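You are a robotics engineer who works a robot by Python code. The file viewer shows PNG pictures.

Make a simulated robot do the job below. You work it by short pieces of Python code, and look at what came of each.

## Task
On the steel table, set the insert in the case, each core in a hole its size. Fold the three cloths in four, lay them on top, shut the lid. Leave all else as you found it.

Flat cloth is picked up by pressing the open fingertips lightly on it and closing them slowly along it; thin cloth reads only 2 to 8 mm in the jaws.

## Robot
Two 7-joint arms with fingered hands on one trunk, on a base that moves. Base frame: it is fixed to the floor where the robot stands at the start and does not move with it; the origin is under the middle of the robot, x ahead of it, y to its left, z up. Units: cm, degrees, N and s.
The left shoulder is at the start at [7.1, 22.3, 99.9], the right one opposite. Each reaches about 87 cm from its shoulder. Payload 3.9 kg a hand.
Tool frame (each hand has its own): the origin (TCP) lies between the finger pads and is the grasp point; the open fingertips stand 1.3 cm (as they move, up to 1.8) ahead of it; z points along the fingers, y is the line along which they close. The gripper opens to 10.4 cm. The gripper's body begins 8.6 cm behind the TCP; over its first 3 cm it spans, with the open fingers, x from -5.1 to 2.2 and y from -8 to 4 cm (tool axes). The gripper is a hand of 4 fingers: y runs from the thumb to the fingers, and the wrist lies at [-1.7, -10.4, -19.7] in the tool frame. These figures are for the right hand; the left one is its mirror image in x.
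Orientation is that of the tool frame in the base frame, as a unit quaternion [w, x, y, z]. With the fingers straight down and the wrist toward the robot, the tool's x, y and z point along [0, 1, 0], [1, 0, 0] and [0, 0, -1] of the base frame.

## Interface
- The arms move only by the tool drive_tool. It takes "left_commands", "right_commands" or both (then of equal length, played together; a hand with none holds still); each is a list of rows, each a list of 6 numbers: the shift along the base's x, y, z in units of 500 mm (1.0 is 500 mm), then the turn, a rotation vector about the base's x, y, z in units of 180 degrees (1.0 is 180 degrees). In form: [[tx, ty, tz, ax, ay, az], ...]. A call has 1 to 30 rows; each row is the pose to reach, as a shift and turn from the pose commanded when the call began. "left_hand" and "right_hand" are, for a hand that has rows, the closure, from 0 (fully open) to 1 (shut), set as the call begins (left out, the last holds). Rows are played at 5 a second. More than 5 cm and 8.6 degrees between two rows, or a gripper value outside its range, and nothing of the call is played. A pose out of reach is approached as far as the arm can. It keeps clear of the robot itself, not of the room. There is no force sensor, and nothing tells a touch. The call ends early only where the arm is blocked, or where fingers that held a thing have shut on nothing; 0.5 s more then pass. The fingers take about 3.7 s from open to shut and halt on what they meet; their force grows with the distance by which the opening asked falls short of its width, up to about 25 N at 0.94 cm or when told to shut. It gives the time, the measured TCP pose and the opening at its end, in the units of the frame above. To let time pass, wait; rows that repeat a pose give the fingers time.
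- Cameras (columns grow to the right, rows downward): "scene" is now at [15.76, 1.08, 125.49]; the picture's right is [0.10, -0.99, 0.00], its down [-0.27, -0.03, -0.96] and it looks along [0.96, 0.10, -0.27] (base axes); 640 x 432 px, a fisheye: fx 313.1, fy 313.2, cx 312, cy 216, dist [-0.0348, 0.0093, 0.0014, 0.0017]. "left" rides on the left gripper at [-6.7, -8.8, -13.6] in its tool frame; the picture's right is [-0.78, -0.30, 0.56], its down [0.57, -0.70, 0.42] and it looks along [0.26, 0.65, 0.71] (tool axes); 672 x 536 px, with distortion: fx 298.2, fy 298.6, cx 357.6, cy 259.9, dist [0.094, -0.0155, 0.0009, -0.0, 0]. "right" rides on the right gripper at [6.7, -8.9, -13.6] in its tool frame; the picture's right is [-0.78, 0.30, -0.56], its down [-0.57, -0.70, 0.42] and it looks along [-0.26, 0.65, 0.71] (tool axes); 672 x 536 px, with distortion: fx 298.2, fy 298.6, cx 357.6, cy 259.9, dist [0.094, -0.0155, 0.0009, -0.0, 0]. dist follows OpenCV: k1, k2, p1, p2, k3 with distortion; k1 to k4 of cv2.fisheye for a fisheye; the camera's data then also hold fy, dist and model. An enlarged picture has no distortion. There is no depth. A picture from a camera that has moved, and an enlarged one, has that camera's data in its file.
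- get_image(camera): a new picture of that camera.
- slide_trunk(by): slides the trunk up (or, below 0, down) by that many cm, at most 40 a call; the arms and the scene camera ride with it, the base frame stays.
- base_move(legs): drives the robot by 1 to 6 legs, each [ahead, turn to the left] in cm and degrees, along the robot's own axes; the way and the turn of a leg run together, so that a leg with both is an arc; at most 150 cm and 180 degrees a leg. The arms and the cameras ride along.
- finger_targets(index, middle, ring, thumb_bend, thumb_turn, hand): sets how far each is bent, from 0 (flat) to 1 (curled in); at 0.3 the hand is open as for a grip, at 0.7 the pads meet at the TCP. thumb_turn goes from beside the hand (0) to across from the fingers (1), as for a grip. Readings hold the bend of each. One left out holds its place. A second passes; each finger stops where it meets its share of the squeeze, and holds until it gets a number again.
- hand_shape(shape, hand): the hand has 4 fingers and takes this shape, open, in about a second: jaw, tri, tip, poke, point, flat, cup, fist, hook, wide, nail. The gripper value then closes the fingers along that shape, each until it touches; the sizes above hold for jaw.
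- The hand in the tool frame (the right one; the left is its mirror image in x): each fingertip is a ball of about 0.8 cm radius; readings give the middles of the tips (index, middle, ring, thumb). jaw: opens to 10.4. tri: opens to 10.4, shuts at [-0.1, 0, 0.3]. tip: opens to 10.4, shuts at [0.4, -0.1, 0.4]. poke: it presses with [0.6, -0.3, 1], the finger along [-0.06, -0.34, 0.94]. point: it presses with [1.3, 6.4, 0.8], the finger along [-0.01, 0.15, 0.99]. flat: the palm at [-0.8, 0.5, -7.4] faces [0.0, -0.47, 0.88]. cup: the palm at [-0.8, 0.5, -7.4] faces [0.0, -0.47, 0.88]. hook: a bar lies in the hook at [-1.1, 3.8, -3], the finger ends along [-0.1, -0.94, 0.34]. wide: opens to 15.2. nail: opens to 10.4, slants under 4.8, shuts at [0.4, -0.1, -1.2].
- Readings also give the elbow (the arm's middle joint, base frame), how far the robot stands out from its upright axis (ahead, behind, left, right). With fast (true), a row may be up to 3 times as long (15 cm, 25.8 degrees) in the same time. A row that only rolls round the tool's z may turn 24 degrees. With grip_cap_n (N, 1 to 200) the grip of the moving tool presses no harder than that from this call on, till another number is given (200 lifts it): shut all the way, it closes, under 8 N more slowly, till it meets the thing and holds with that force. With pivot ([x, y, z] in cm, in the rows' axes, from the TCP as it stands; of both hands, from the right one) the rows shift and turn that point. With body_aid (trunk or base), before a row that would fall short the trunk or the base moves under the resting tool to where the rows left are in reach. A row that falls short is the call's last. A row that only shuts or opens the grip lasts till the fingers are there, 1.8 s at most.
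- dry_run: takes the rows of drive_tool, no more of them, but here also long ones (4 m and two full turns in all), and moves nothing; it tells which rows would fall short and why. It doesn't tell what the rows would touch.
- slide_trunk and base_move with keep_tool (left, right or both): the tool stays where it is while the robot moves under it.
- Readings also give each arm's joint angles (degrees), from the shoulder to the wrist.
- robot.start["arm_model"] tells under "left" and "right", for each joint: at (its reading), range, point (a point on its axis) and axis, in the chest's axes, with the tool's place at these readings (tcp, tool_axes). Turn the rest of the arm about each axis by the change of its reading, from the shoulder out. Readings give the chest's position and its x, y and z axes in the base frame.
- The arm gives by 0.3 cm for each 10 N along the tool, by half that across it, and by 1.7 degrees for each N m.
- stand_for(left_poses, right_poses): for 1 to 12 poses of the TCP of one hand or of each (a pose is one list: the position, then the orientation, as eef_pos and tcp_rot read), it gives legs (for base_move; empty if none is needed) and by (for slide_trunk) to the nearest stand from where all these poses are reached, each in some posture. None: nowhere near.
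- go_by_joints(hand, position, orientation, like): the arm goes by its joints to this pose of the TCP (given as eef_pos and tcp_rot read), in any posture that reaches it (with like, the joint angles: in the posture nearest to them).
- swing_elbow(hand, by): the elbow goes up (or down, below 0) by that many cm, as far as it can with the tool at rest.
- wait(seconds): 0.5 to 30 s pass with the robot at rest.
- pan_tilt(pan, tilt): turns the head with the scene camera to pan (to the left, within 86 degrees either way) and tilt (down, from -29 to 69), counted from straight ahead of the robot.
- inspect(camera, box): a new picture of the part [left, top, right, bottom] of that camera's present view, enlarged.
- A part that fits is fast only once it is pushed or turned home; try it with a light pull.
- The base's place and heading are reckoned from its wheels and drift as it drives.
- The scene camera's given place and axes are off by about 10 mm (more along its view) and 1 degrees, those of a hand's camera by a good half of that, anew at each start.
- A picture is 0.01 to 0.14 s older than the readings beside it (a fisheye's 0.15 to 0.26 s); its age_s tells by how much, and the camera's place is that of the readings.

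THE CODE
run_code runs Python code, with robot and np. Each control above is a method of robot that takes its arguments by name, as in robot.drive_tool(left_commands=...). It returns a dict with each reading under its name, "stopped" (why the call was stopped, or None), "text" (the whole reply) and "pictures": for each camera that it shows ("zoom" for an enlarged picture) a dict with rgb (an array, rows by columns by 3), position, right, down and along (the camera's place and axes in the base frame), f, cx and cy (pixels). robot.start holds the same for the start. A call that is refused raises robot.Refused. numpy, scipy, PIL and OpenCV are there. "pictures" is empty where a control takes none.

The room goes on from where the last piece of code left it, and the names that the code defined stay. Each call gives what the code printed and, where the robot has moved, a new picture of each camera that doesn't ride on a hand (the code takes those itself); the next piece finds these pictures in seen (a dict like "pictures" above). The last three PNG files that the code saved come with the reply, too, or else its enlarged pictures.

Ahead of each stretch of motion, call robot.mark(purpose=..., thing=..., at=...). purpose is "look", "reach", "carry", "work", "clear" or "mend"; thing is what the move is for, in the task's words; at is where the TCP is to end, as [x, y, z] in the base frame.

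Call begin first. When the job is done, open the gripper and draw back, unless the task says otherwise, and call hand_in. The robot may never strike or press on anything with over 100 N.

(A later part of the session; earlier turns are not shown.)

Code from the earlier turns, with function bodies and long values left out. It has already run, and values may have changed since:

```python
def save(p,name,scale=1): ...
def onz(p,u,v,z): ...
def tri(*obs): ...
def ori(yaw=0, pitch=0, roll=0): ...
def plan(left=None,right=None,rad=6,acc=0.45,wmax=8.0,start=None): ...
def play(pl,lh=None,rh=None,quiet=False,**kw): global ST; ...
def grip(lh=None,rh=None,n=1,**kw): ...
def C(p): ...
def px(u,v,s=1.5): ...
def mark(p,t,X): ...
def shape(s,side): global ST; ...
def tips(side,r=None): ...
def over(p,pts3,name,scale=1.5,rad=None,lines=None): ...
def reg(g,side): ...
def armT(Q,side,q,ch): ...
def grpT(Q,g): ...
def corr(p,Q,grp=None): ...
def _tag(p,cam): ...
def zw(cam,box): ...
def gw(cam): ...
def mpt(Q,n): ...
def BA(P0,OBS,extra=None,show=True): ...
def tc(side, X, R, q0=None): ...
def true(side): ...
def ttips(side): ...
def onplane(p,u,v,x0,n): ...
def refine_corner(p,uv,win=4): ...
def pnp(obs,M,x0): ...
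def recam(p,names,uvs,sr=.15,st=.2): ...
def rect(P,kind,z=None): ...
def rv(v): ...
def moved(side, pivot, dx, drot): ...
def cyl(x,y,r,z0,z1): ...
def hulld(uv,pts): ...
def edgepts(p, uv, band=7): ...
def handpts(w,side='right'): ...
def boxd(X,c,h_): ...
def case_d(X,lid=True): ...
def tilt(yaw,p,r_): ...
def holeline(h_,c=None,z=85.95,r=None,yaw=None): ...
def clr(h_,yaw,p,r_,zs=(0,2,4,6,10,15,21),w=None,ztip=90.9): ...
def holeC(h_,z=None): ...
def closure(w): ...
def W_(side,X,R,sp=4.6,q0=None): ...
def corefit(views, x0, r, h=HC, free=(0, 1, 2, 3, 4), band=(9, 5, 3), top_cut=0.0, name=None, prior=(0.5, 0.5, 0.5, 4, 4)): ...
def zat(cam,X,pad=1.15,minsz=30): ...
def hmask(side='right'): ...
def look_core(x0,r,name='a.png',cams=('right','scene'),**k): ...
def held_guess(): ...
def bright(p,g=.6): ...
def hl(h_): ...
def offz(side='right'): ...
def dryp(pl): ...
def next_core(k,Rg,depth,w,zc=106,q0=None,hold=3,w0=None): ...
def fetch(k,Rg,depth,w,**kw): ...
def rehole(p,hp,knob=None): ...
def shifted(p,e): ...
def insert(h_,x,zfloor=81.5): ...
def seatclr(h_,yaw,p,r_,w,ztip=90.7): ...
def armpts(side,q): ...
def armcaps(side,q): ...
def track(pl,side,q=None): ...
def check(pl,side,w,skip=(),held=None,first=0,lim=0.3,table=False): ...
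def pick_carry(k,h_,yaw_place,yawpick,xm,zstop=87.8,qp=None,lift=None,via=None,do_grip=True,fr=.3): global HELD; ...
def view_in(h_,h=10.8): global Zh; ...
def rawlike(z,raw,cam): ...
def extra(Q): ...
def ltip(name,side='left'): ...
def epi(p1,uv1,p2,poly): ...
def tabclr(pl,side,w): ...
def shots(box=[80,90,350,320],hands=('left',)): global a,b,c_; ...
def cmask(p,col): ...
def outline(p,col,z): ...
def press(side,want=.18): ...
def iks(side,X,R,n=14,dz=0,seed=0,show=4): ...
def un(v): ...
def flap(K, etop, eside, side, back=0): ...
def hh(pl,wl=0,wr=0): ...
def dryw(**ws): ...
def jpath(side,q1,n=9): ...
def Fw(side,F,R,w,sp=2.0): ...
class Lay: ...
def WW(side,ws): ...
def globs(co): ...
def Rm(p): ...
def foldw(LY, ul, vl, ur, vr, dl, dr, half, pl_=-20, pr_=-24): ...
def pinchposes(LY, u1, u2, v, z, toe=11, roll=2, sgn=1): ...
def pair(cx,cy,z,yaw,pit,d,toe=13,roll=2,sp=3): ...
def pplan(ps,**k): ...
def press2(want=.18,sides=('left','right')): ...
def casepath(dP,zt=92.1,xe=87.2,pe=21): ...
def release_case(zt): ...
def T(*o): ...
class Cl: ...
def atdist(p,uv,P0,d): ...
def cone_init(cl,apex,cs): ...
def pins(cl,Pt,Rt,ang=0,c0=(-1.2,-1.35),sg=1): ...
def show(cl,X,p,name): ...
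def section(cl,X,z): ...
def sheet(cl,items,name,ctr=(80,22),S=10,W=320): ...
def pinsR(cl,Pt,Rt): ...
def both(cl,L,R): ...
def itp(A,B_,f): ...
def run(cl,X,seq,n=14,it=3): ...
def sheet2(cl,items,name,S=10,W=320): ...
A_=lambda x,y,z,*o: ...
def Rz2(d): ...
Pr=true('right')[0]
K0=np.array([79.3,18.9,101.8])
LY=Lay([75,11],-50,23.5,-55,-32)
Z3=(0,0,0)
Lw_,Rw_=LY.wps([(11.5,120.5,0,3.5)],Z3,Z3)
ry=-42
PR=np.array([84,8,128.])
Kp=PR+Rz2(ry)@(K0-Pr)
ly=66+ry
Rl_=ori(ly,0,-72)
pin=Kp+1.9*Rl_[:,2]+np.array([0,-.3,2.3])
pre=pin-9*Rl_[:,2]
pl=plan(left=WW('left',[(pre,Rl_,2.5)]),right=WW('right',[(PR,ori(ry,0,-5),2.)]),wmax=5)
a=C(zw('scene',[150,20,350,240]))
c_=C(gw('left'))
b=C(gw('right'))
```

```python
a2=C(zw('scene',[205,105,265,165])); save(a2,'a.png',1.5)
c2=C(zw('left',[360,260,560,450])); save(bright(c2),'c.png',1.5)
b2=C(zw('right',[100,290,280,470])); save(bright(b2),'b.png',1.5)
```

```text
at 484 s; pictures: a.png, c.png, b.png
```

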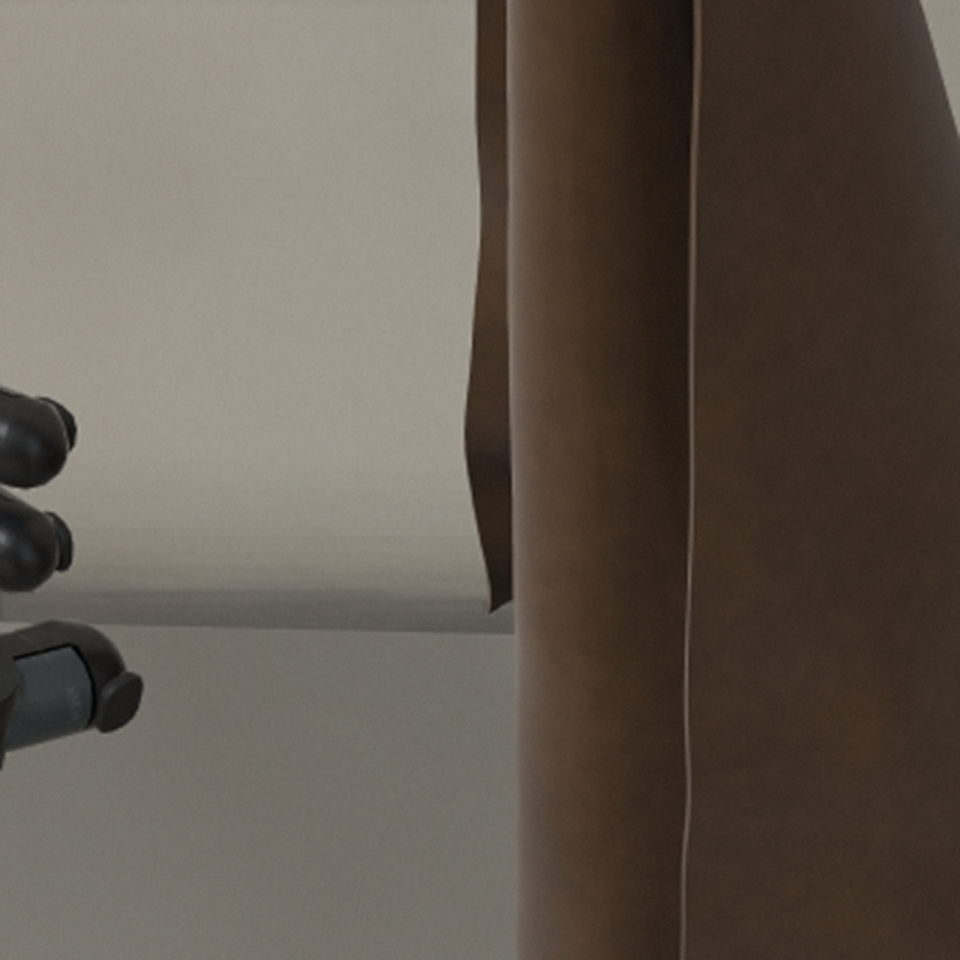

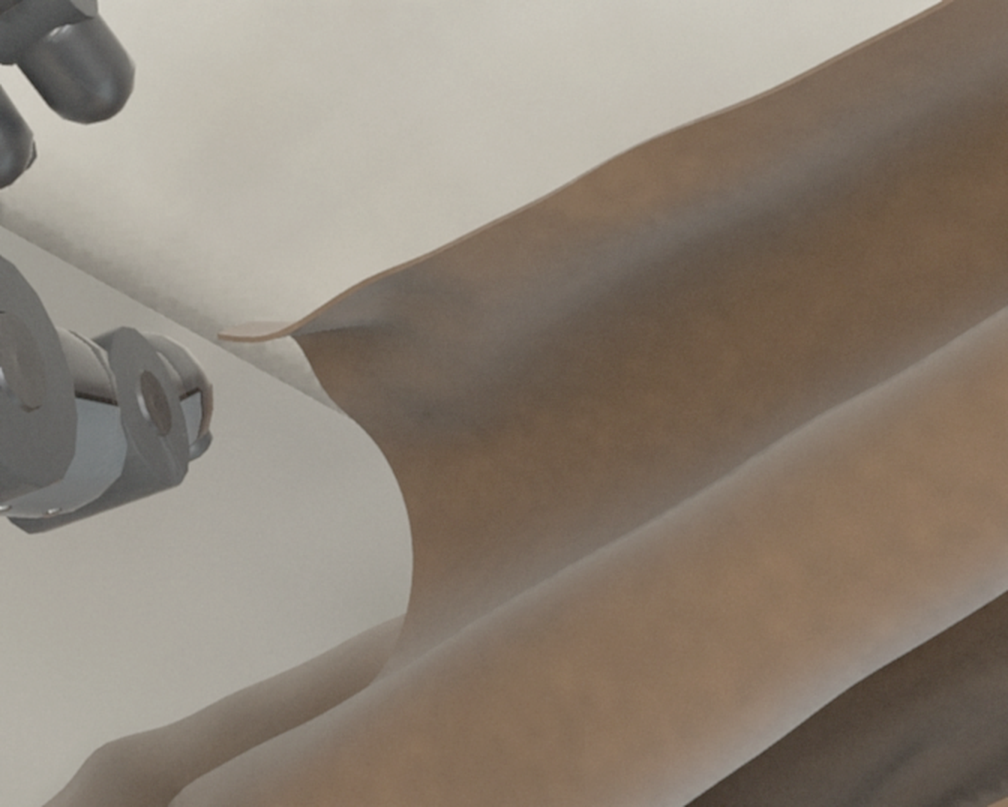

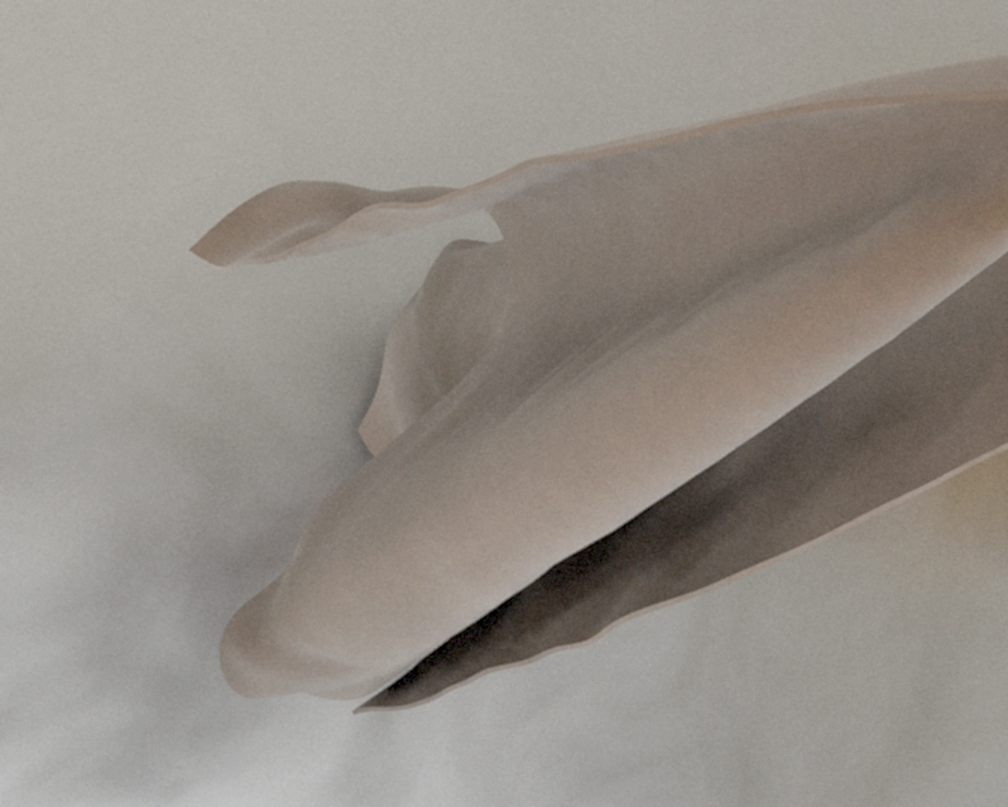

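```python
K=tri((a2,*px(491,612)),(c2,*px(219,338)),(b2,*px(190,250))); print('K',K, tri((a2,*px(491,612)),(c2,*px(219,338))),tri((b2,*px(190,250)),(c2,*px(219,338))))
pE=[(219,338),(260,341),(290,332),(330,303),(375,277),(420,260),(550,195),(620,152),(700,118),(800,75),(940,0)]
for q in [(485,560),(472,500),(465,435),(472,350),(480,240),(476,120)]: print('edge',epi(a2,q,c2,pE))
pE2=[(190,250),(220,266),(260,262),(300,245),(370,207),(430,203),(480,183),(530,160),(640,140)]
for q in [(260,341),(290,332),(330,303),(375,277),(420,260),(550,195),(620,152)]: print('edge2',epi(c2,q,b2,pE2))
pH2=[(190,250),(240,205),(275,185),(300,180),(350,185),(385,190),(430,186),(460,188),(487,210),(502,240)]
for q in [(250,322),(292,335),(320,385),(345,415),(390,465),(412,560),(405,612)]: print('hem',epi(c2,q,b2,pH2))
for z in (104,):
    print(z,'pleat outline from above',[onz(b2,*px(*q),z) for q in [(290,570),(330,500),(420,420),(490,350),(505,260)]])
```

```text
K (array([ 88.99,  15.62, 102.25]), [0.01, 0.04, 0.03]) (array([ 89.03,  15.63, 102.22]), [0.01, 0.01]) (array([ 88.99,  15.62, 102.26]), [0.03, 0.03])
edge (array([ 88.22,  15.25, 103.98]), 0.0)
edge (array([ 88.09,  15.17, 105.33]), 0.0)
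edge (array([ 87.81,  14.94, 106.85]), 0.0)
edge (array([ 87.77,  14.48, 108.51]), 0.0)
edge (array([ 87.85,  13.97, 110.49]), 0.0)
edge (array([ 87.43,  13.49, 112.83]), 0.0)
edge2 (array([ 88.52,  15.32, 103.07]), 0.0)
edge2 (array([ 88.27,  15.22, 103.8 ]), 0.0)
edge2 (array([ 88.09,  15.25, 104.96]), 0.0)
edge2 (array([ 87.9 ,  15.2 , 106.06]), 0.0)
edge2 (array([ 87.74,  14.97, 106.93]), 0.0)
edge2 (array([ 87.74,  14.28, 109.29]), 0.0)
edge2 (array([ 87.69,  14.1 , 110.62]), 0.0)
hem (array([ 89.08,  15.4 , 102.92]), 0.0)
hem (array([ 90.15,  13.72, 102.29]), 0.0)
hem (array([ 90.01,  12.4 , 101.59]), 0.0)
hem (array([ 89.81,  11.54, 101.36]), 0.0)
hem (array([ 89.62,   9.88, 100.87]), 0.0)
hem (array([ 88.27,   8.86, 100.03]), 0.14)
hem (array([88.19,  8.33, 98.87]), 0.82)
104 pleat outline from above [array([ 81.96,  14.47, 104.  ]), array([ 83.08,  13.7 , 104.  ]), array([ 84.21,  11.95, 104.  ]), array([ 85.35,  10.44, 104.  ]), array([ 87.29,   9.92, 104.  ])]
at 484 s; pictures: none, as the robot has not moved
```

```python
Rl_=ori(24,0,-75); pin=np.array([89.15,13.3,104.1]); X_=pin-Rl_@np.array([0.1,0,0.38])
print(Rl_.T@(K[0]-X_))
pl=plan(left=WW('left',[(X_-4.5*Rl_[:,2],Rl_,1.8),(X_,Rl_,1.2)]),rad=2)
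assert dryp(pl)
mark('reach','brown cloth',X_); play(pl)
c2=C(zw('left',[260,190,480,400])); save(bright(c2),'c.png',1.5)
b2=C(zw('right',[40,270,260,490])); save(bright(b2),'b.png',1.5)
```

```text
[ 2.46  0.8  -1.25]
8 rows: every row is in reach
rows 8 t 485.8 chest z 124.52
left at [ 89.15  13.58 104.33] off [ 0.03 -0.01 -0.04] rot off [ 0.09  0.14 -0.07] w 3.58 q [ 58  79 -75 115 157  22  12] elb [ 49.  47. 125.]
at 486 s; pictures: scene, c.png, b.png
```

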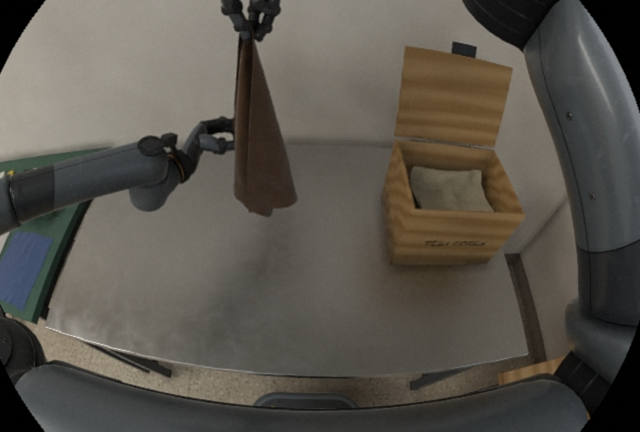

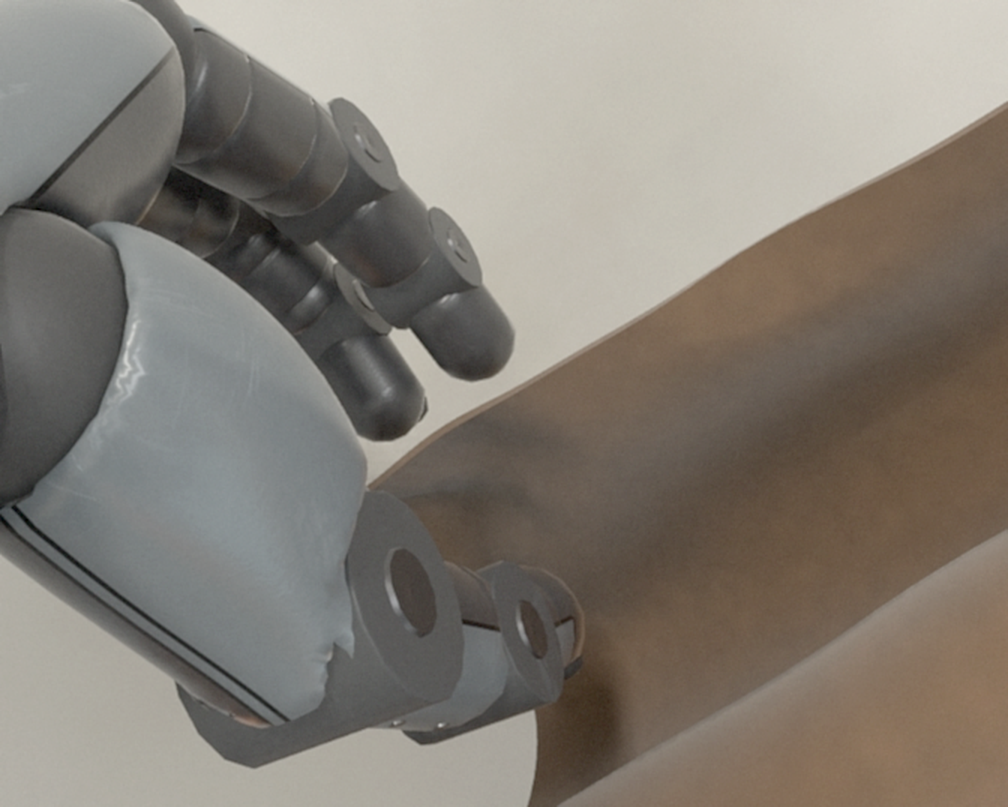

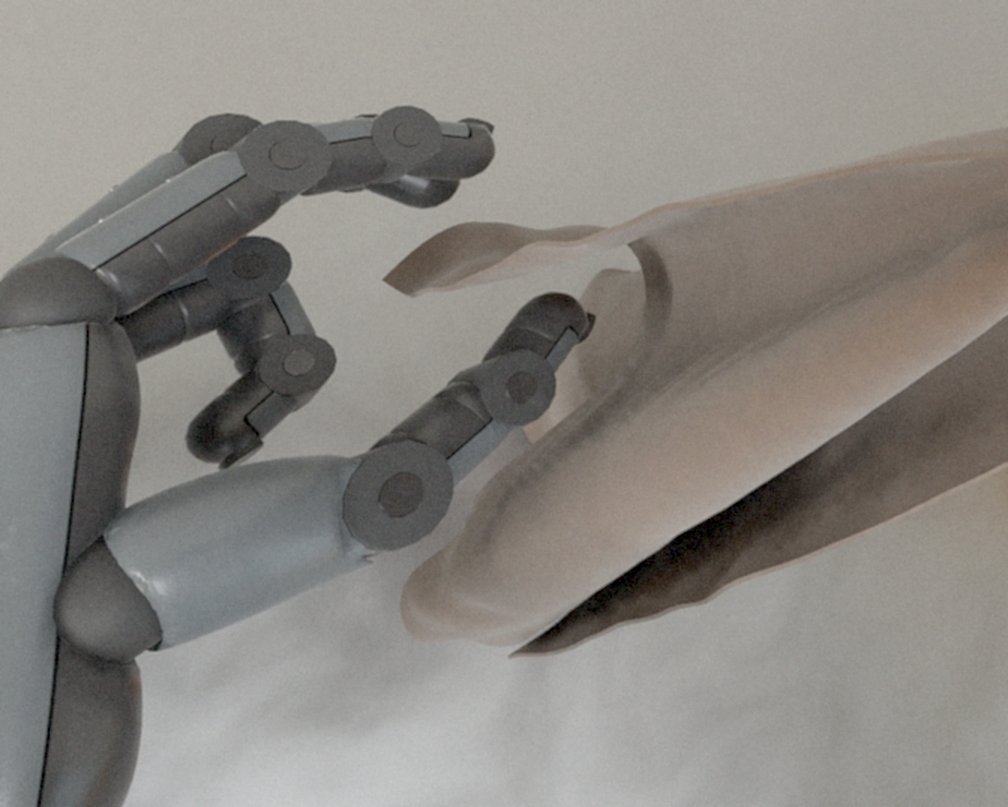

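```python
grip(lh=1,n=3)
c2=C(zw('left',[260,190,480,400])); save(bright(c2),'c.png',1.5)
b2=C(zw('right',[40,270,260,490])); save(bright(b2),'b.png',1.5)
tt=ttips('left'); print(np.linalg.norm(tt[0]-tt[3]),np.linalg.norm(tt[1]-tt[3]), np.linalg.norm(true('left')[0]-true('right')[0]))
LY=Lay([75,11],-50,23.6,-55,-32); dl=(0,0,0.6); dr=(0,0,-0.5)
Lw_,Rw_=LY.wps([(11.5,120.5,0,3.)],dl,dr)
for m1,m2 in [((-12,0,-66),(-38,0,-30)),((0,0,-55),(-30,0,-25))]:
    pl=plan(left=WW('left',[(np.array([89.5,15,106.]),ori(*m1),3),(np.array([91,14,113.]),ori(*m2),3),Lw_[0]]),
        right=WW('right',[(np.array([81,4,126.5]),ori(-40,0,-4),3),(np.array([77,-1,124.]),ori(-36,0,-2),3),Rw_[0]]),wmax=6)
    print(dryp(pl)); hh(pl,0,0); print(np.array(track(pl,'left')).round()[::2])
    print([round(float(np.linalg.norm(np.array(l[0])-np.array(r[0]))),1) for l,r in zip(pl['left'],pl['right'])])
```

```text
rows 3 t 489.1 chest z 124.53
left at [ 89.11  13.61 104.36] off [-0.01  0.02 -0.01] rot off [ 0.09  0.14 -0.07] w 0.0 q [ 58  79 -74 115 157  22  12] elb [ 49.  47. 125.]
1.412594095602518 1.2889599486673624 24.83290995872354
22 rows: every row is in reach
True
hand-hand 9.8 at row 19
[[  70.   79.  -90.  116.  148.   25.   25.]
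 [  71.   80.  -91.  113.  125.   16.   44.]
 [  61.   78.  -87.  104.   53.   16.  105.]
 [  72.   74. -100.   90.   26.   32.  130.]
 [  78.   72. -103.   82.   13.   40.  138.]
 [  83.   70. -104.   77.    1.   45.  143.]
 [  88.   67. -104.   71.  -11.   50.  146.]
 [  92.   64. -102.   66.  -21.   56.  148.]
 [  96.   63. -100.   66.  -30.   57.  147.]
 [ 100.   62.  -97.   67.  -39.   58.  146.]
 [ 103.   61.  -95.   67.  -46.   59.  145.]]
[24.4, 24.3, 24.2, 24.2, 24.2, 24.1, 23.9, 23.8, 23.6, 23.4, 23.2, 23.1, 23.0, 22.9, 22.8, 22.7, 22.8, 22.9, 23.1, 23.5, 23.9, 24.1]
21 rows: every row is in reach
True
hand-hand 9.0 at row 16
[[  72.   79.  -91.  116.  149.   26.   24.]
 [  86.   79. -106.  114.  138.   19.   35.]
 [  87.   80. -105.  112.  119.    7.   47.]
 [  54.   78.  -60.  107.  104.  -21.   46.]
 [  49.   71.  -45.  103.  101.  -38.   36.]
 [  48.   62.  -34.   98.   94.  -56.   28.]
 [  55.   58.  -34.   93.   93.  -66.   21.]
 [  63.   57.  -40.   90.   94.  -69.   13.]
 [  71.   57.  -45.   89.   96.  -71.    5.]
 [  79.   57.  -50.   88.   97.  -72.   -2.]
 [  84.   58.  -56.   87.  100.  -71.   -6.]]
[24.4, 24.3, 24.2, 24.2, 24.1, 24.0, 23.8, 23.6, 23.4, 23.3, 23.1, 23.0, 22.9, 22.8, 22.8, 22.8, 22.9, 23.1, 23.6, 23.9, 24.1]
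at 490 s; pictures: scene, c.png, b.png
```

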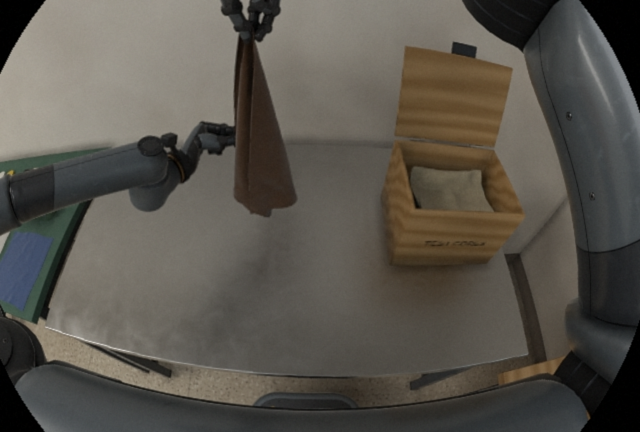

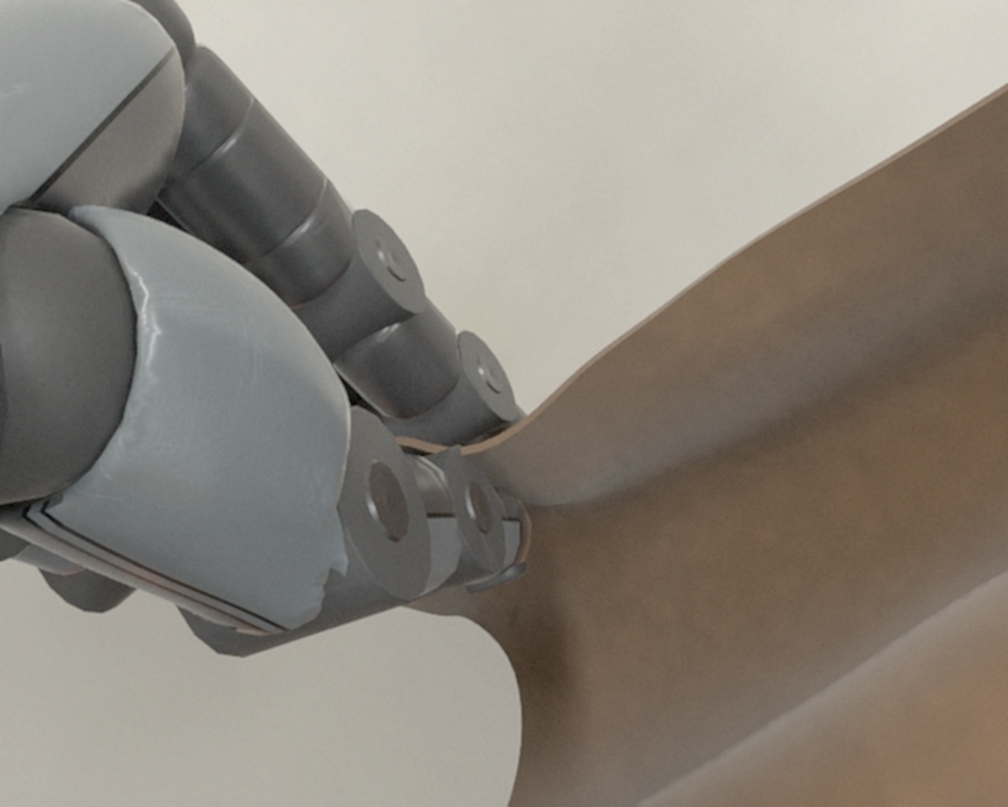

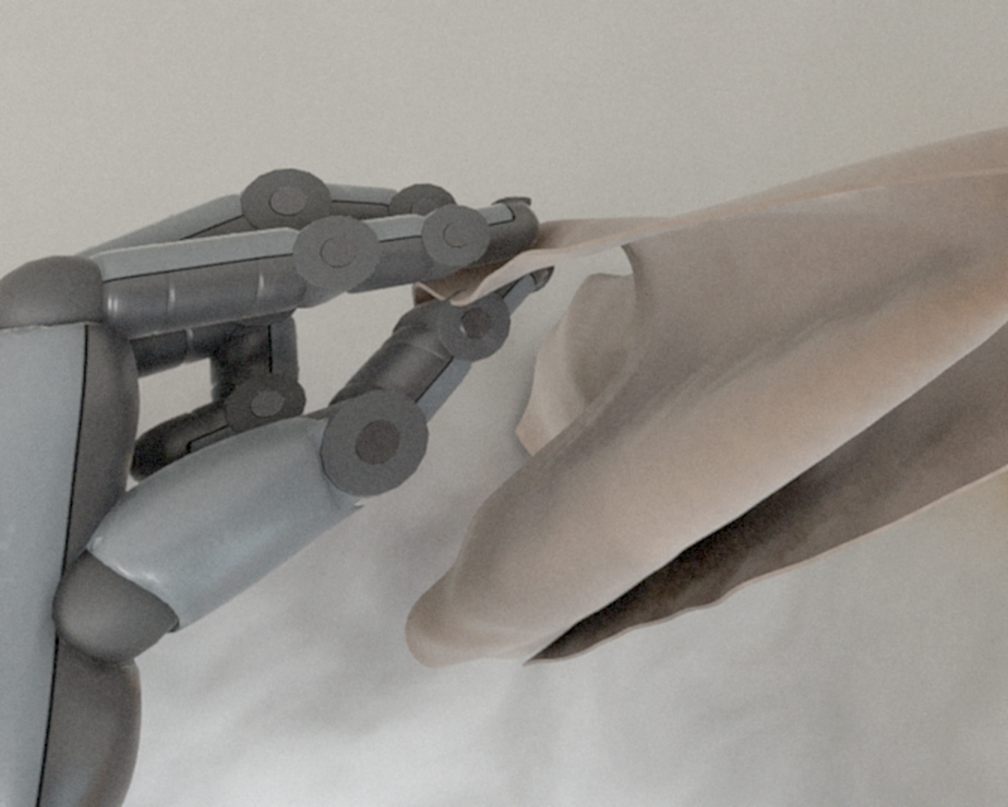

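```python
LY=Lay([75,11],-50,24.0,-55,-32); dl=(0,0,0.6); dr=(0,0,-0.5)
Lw_,Rw_=LY.wps([(11.5,120.5,0,3.)],dl,dr)
pl=plan(left=WW('left',[(np.array([89.5,15,106.]),ori(5,0,-54),3),(np.array([91,14,113.]),ori(-28,0,-24),3),Lw_[0]]),
        right=WW('right',[(np.array([81,4,126.5]),ori(-40,0,-4),3),(np.array([77,-1,124.]),ori(-36,0,-2),3),Rw_[0]]),wmax=6)
assert dryp(pl); assert hh(pl,0,0)>1.5; check(pl,'right',0,lim=2); print(np.array(track(pl,'left')).round()[:8])
dd=[round(float(np.linalg.norm(np.array(l[0])-np.array(r[0]))),1) for l,r in zip(pl['left'],pl['right'])]; print(dd); assert max(dd)<24.7
mark('work','brown cloth',Lw_[0][0]); play(pl); robot.wait(seconds=1.0)
a=C(zw('scene',[180,30,440,290])); c_=C(gw('left')); b=C(gw('right'))
save(a,'a.png',1.5); save(c_,'c.png',1.5); save(b,'b.png',1.5)
```

```text
21 rows: every row is in reach
hand-hand 8.9 at row 15
least clearance (22.09, 20, 'case', 21, 119)
[[  72.   79.  -91.  116.  150.   26.   23.]
 [  84.   79. -104.  116.  145.   25.   30.]
 [  91.   79. -111.  115.  143.   20.   33.]
 [  96.   78. -115.  113.  139.   15.   35.]
 [ 101.   78. -119.  112.  133.   10.   40.]
 [ 102.   78. -119.  111.  121.    4.   48.]
 [  76.   82.  -88.  111.   94.  -10.   62.]
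 [  63.   79.  -68.  108.   98.  -23.   50.]]
[24.4, 24.3, 24.2, 24.2, 24.1, 23.9, 23.7, 23.5, 23.3, 23.2, 23.0, 22.9, 22.9, 22.8, 22.8, 22.9, 23.1, 23.4, 23.9, 24.3, 24.5]
rows 21 t 494.3 chest z 124.69
left at [ 91.63   9.99 121.18] off [0.06 0.02 0.  ] rot off [-0.1   0.24  0.28] w 0.0 q [112  61 -96  85 127 -54 -15] elb [ 56.  36. 141.]
right at [ 73.03  -5.86 119.39] off [ 0.04  0.03 -0.08] rot off [-0.04  0.31 -0.09] w 0.0 q [122  61 -91 131  91 -94 123] elb [ 54. -35. 144.]
at 496 s; pictures: scene, a.png, c.png, b.png
```

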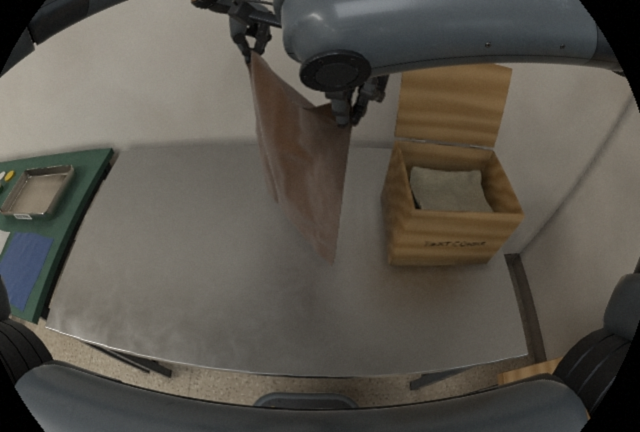

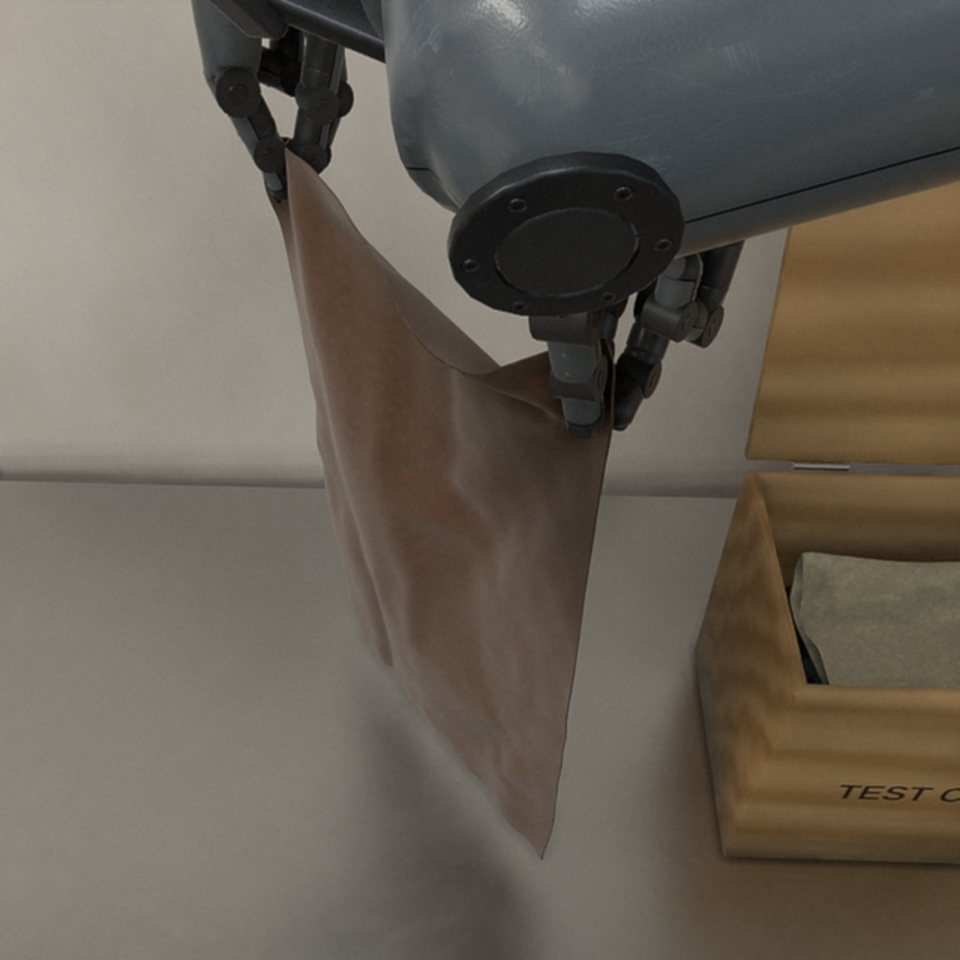

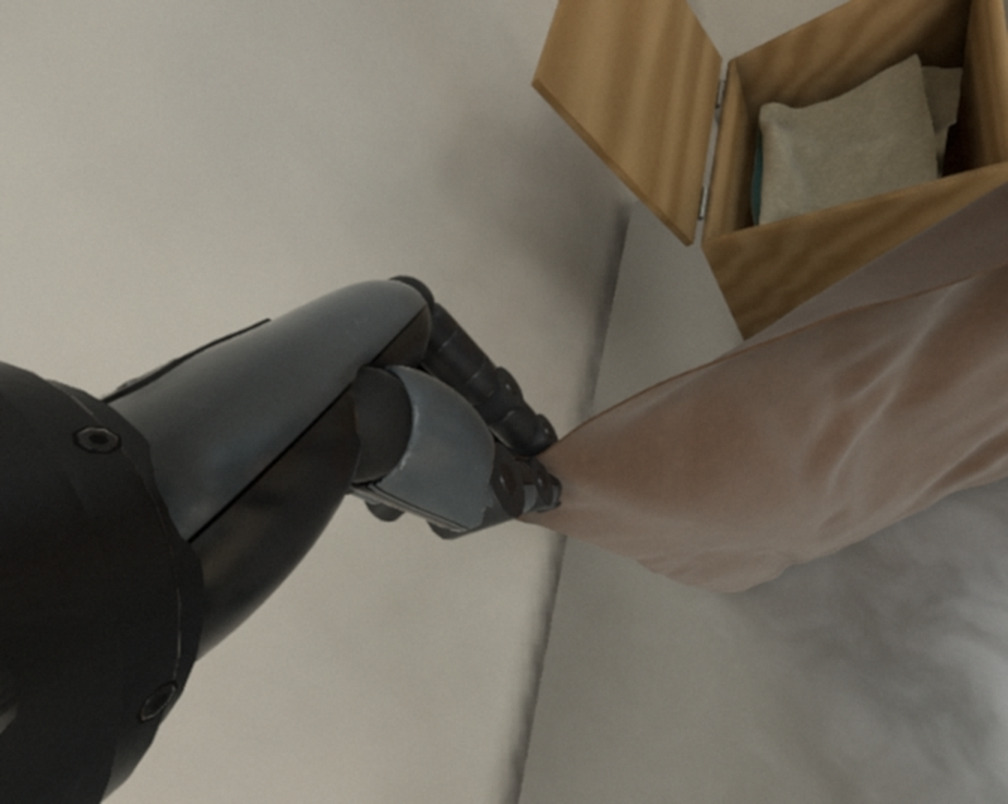

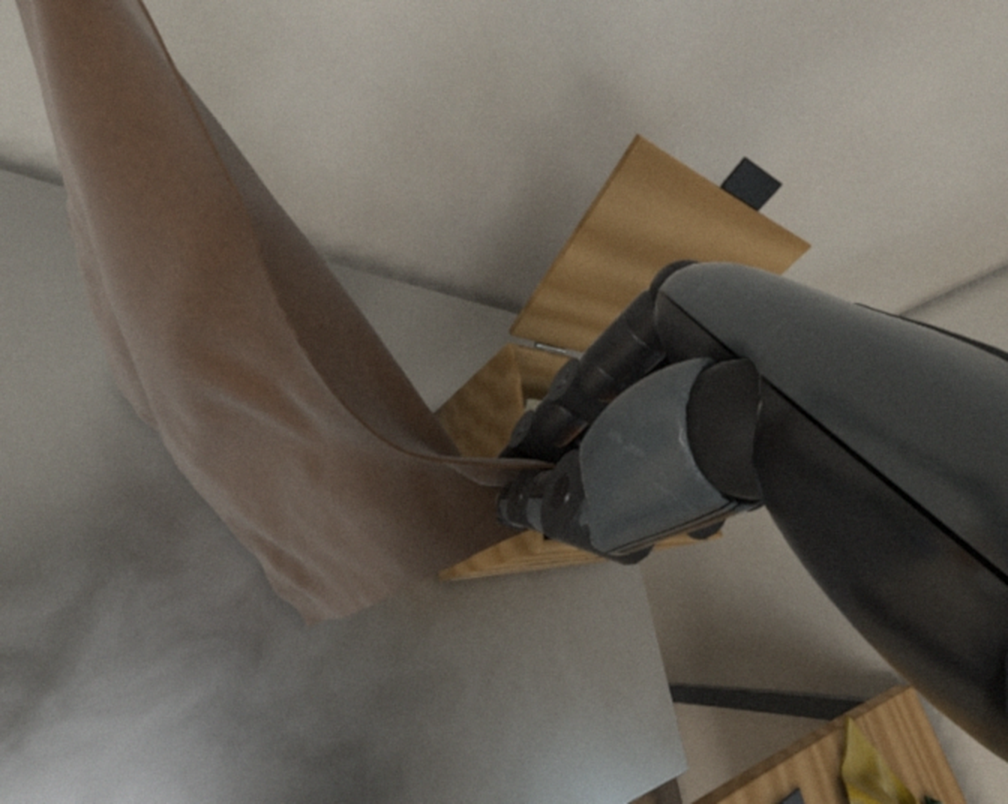

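```python
a2=C(zw('scene',[245,165,355,275])); save(a2,'a.png',1.5)
c2=C(zw('left',[380,250,671,480])); save(c2,'c.png',1.5)
b2=C(zw('right',[30,180,330,440])); save(b2,'b.png',1.5)
print(true('left')[0],true('right')[0])
```

```text
[ 91.64   9.98 121.06] [ 73.24  -5.51 119.9 ]
at 496 s; pictures: a.png, c.png, b.png
```

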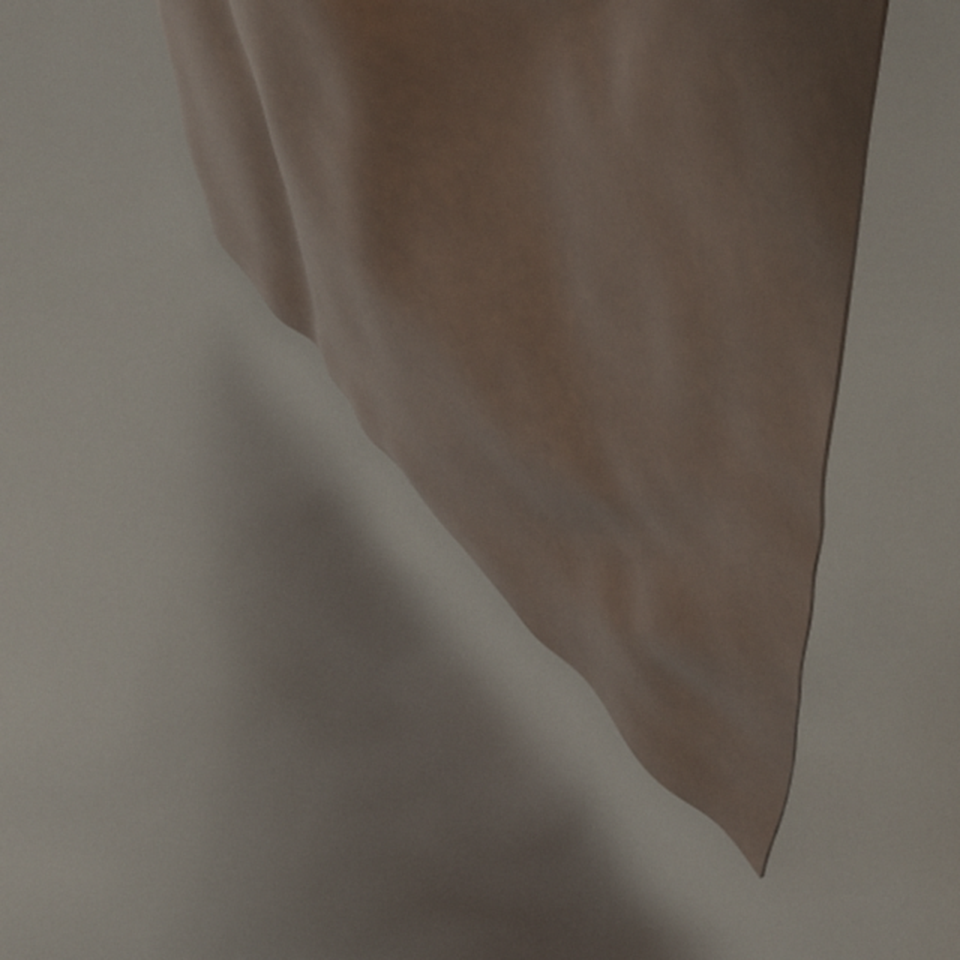

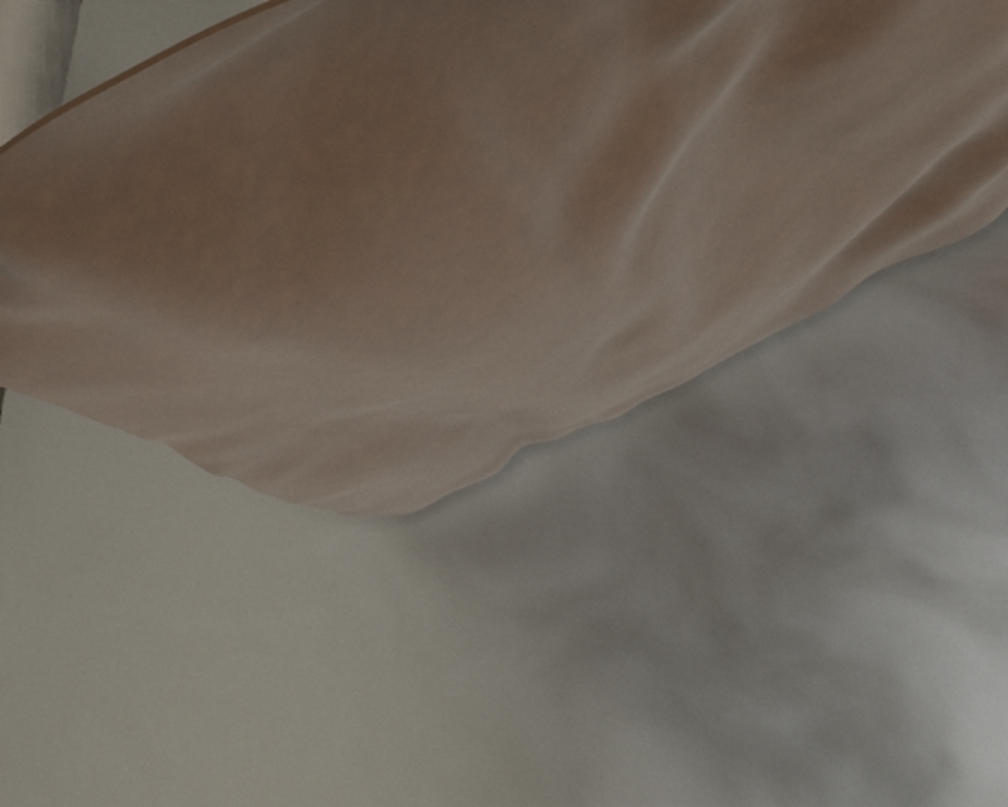

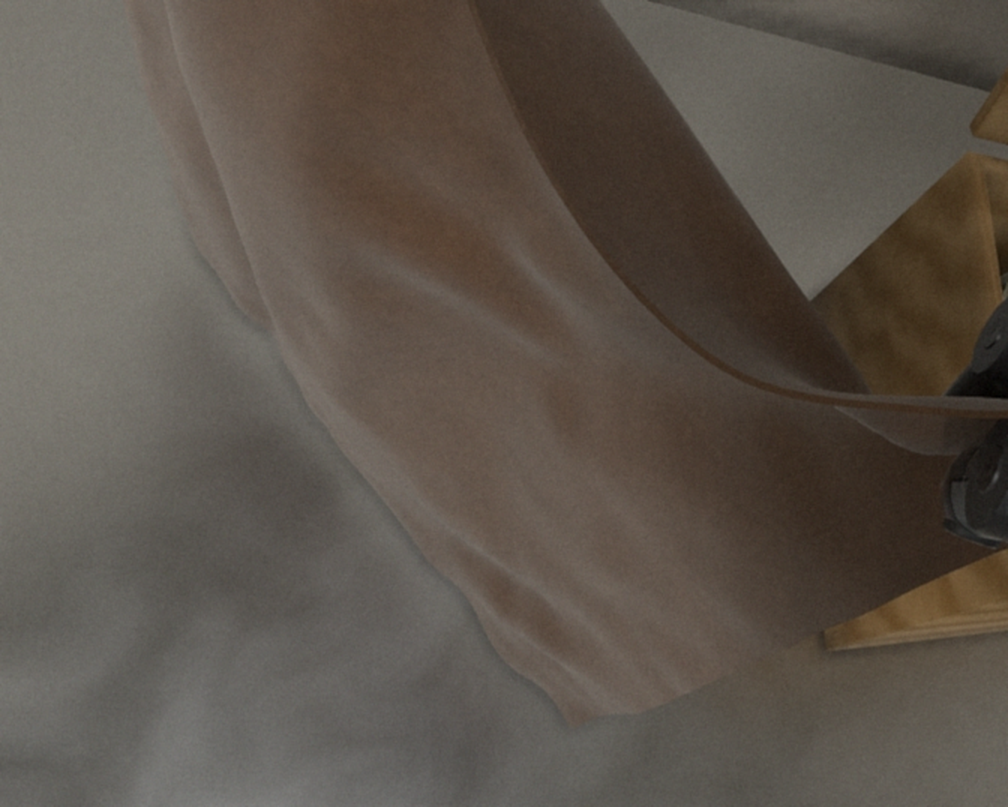

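```python
KR=tri((a2,*px(763,878)),(b2,*px(575,727))); print('R',KR,LY.uv(KR[0]))
KL=tri((a2,*px(215,235)),(c2,*px(345,517))); print('L',KL,LY.uv(KL[0]))
print(epi(a2,(215,235),c2,[(240,482),(300,503),(345,517),(410,513),(450,492),(500,468)]), epi(a2,(215,235),b2,[(165,160),(190,232),(225,285),(255,322)]))
print(epi(a2,(280,320),c2,[(345,517),(410,513),(450,492),(500,468),(520,446),(620,415)]))
print(epi(a2,(540,640),b2,[(300,390),(400,525),(470,600),(500,655),(550,695)]))
print(LY.uv(true('left')[0]),LY.uv(true('right')[0]))
```

```text
R (array([70.66, -5.85, 83.3 ]), [0.07, 0.07]) [[ 10.12 -14.16  83.3 ]]
L (array([96.56, 10.95, 78.52]), [0.06, 0.06]) [[13.9  16.48 78.52]]
(array([95.33, 10.75, 79.85]), 0.0) (array([93.38, 10.35, 82.03]), 0.0)
(array([89.2 ,  7.94, 82.95]), 0.0)
(array([78.62,  0.03, 81.97]), 0.02)
[[ 11.48  12.09 121.06]] [[ 11.52 -11.96 119.9 ]]
at 496 s; pictures: none, as the robot has not moved
```

```python
LY=Lay([75,11],-50,24.3,-55,-32); dl=(0,0,0.9); dr=(0,0,-0.6)
Lw,Rw=LY.wps([(10.3,118.4,0,1.8),(-1,107.3,0,2.4),(-13,96.3,0,2.4)],dl,dr)
pl=plan(left=WW('left',Lw),right=WW('right',Rw))
assert dryp(pl); assert hh(pl,0,0)>1.5; check(pl,'right',0,lim=2)
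mark('work','brown cloth',Lw[-1][0]); play(pl); robot.wait(seconds=0.5)
a=C(zw('scene',[150,110,410,330])); c_=C(gw('left')); b=C(gw('right'))
save(a,'a.png',1.5); save(c_,'c.png',1.5); save(b,'b.png',1.5)
```

```text
16 rows: every row is in reach
hand-hand 10.4 at row 0
least clearance (20.27, 4, 'case', 27, 119)
rows 16 t 500.0 chest z 124.83
left at [75.99 28.83 97.24] off [ 0.02 -0.02 -0.02] rot off [-0.28 -0.05  0.28] w 0.0 q [  92   98 -111  120  119  -29  -36] elb [ 43.  49. 134.]
right at [57.23 12.64 95.4 ] off [ 0.02 -0.02 -0.03] rot off [0.03 0.32 0.5 ] w 0.0 q [111   4 -99 119  82 -91 167] elb [ 61. -10. 134.]
at 501 s; pictures: scene, a.png, c.png, b.png
```

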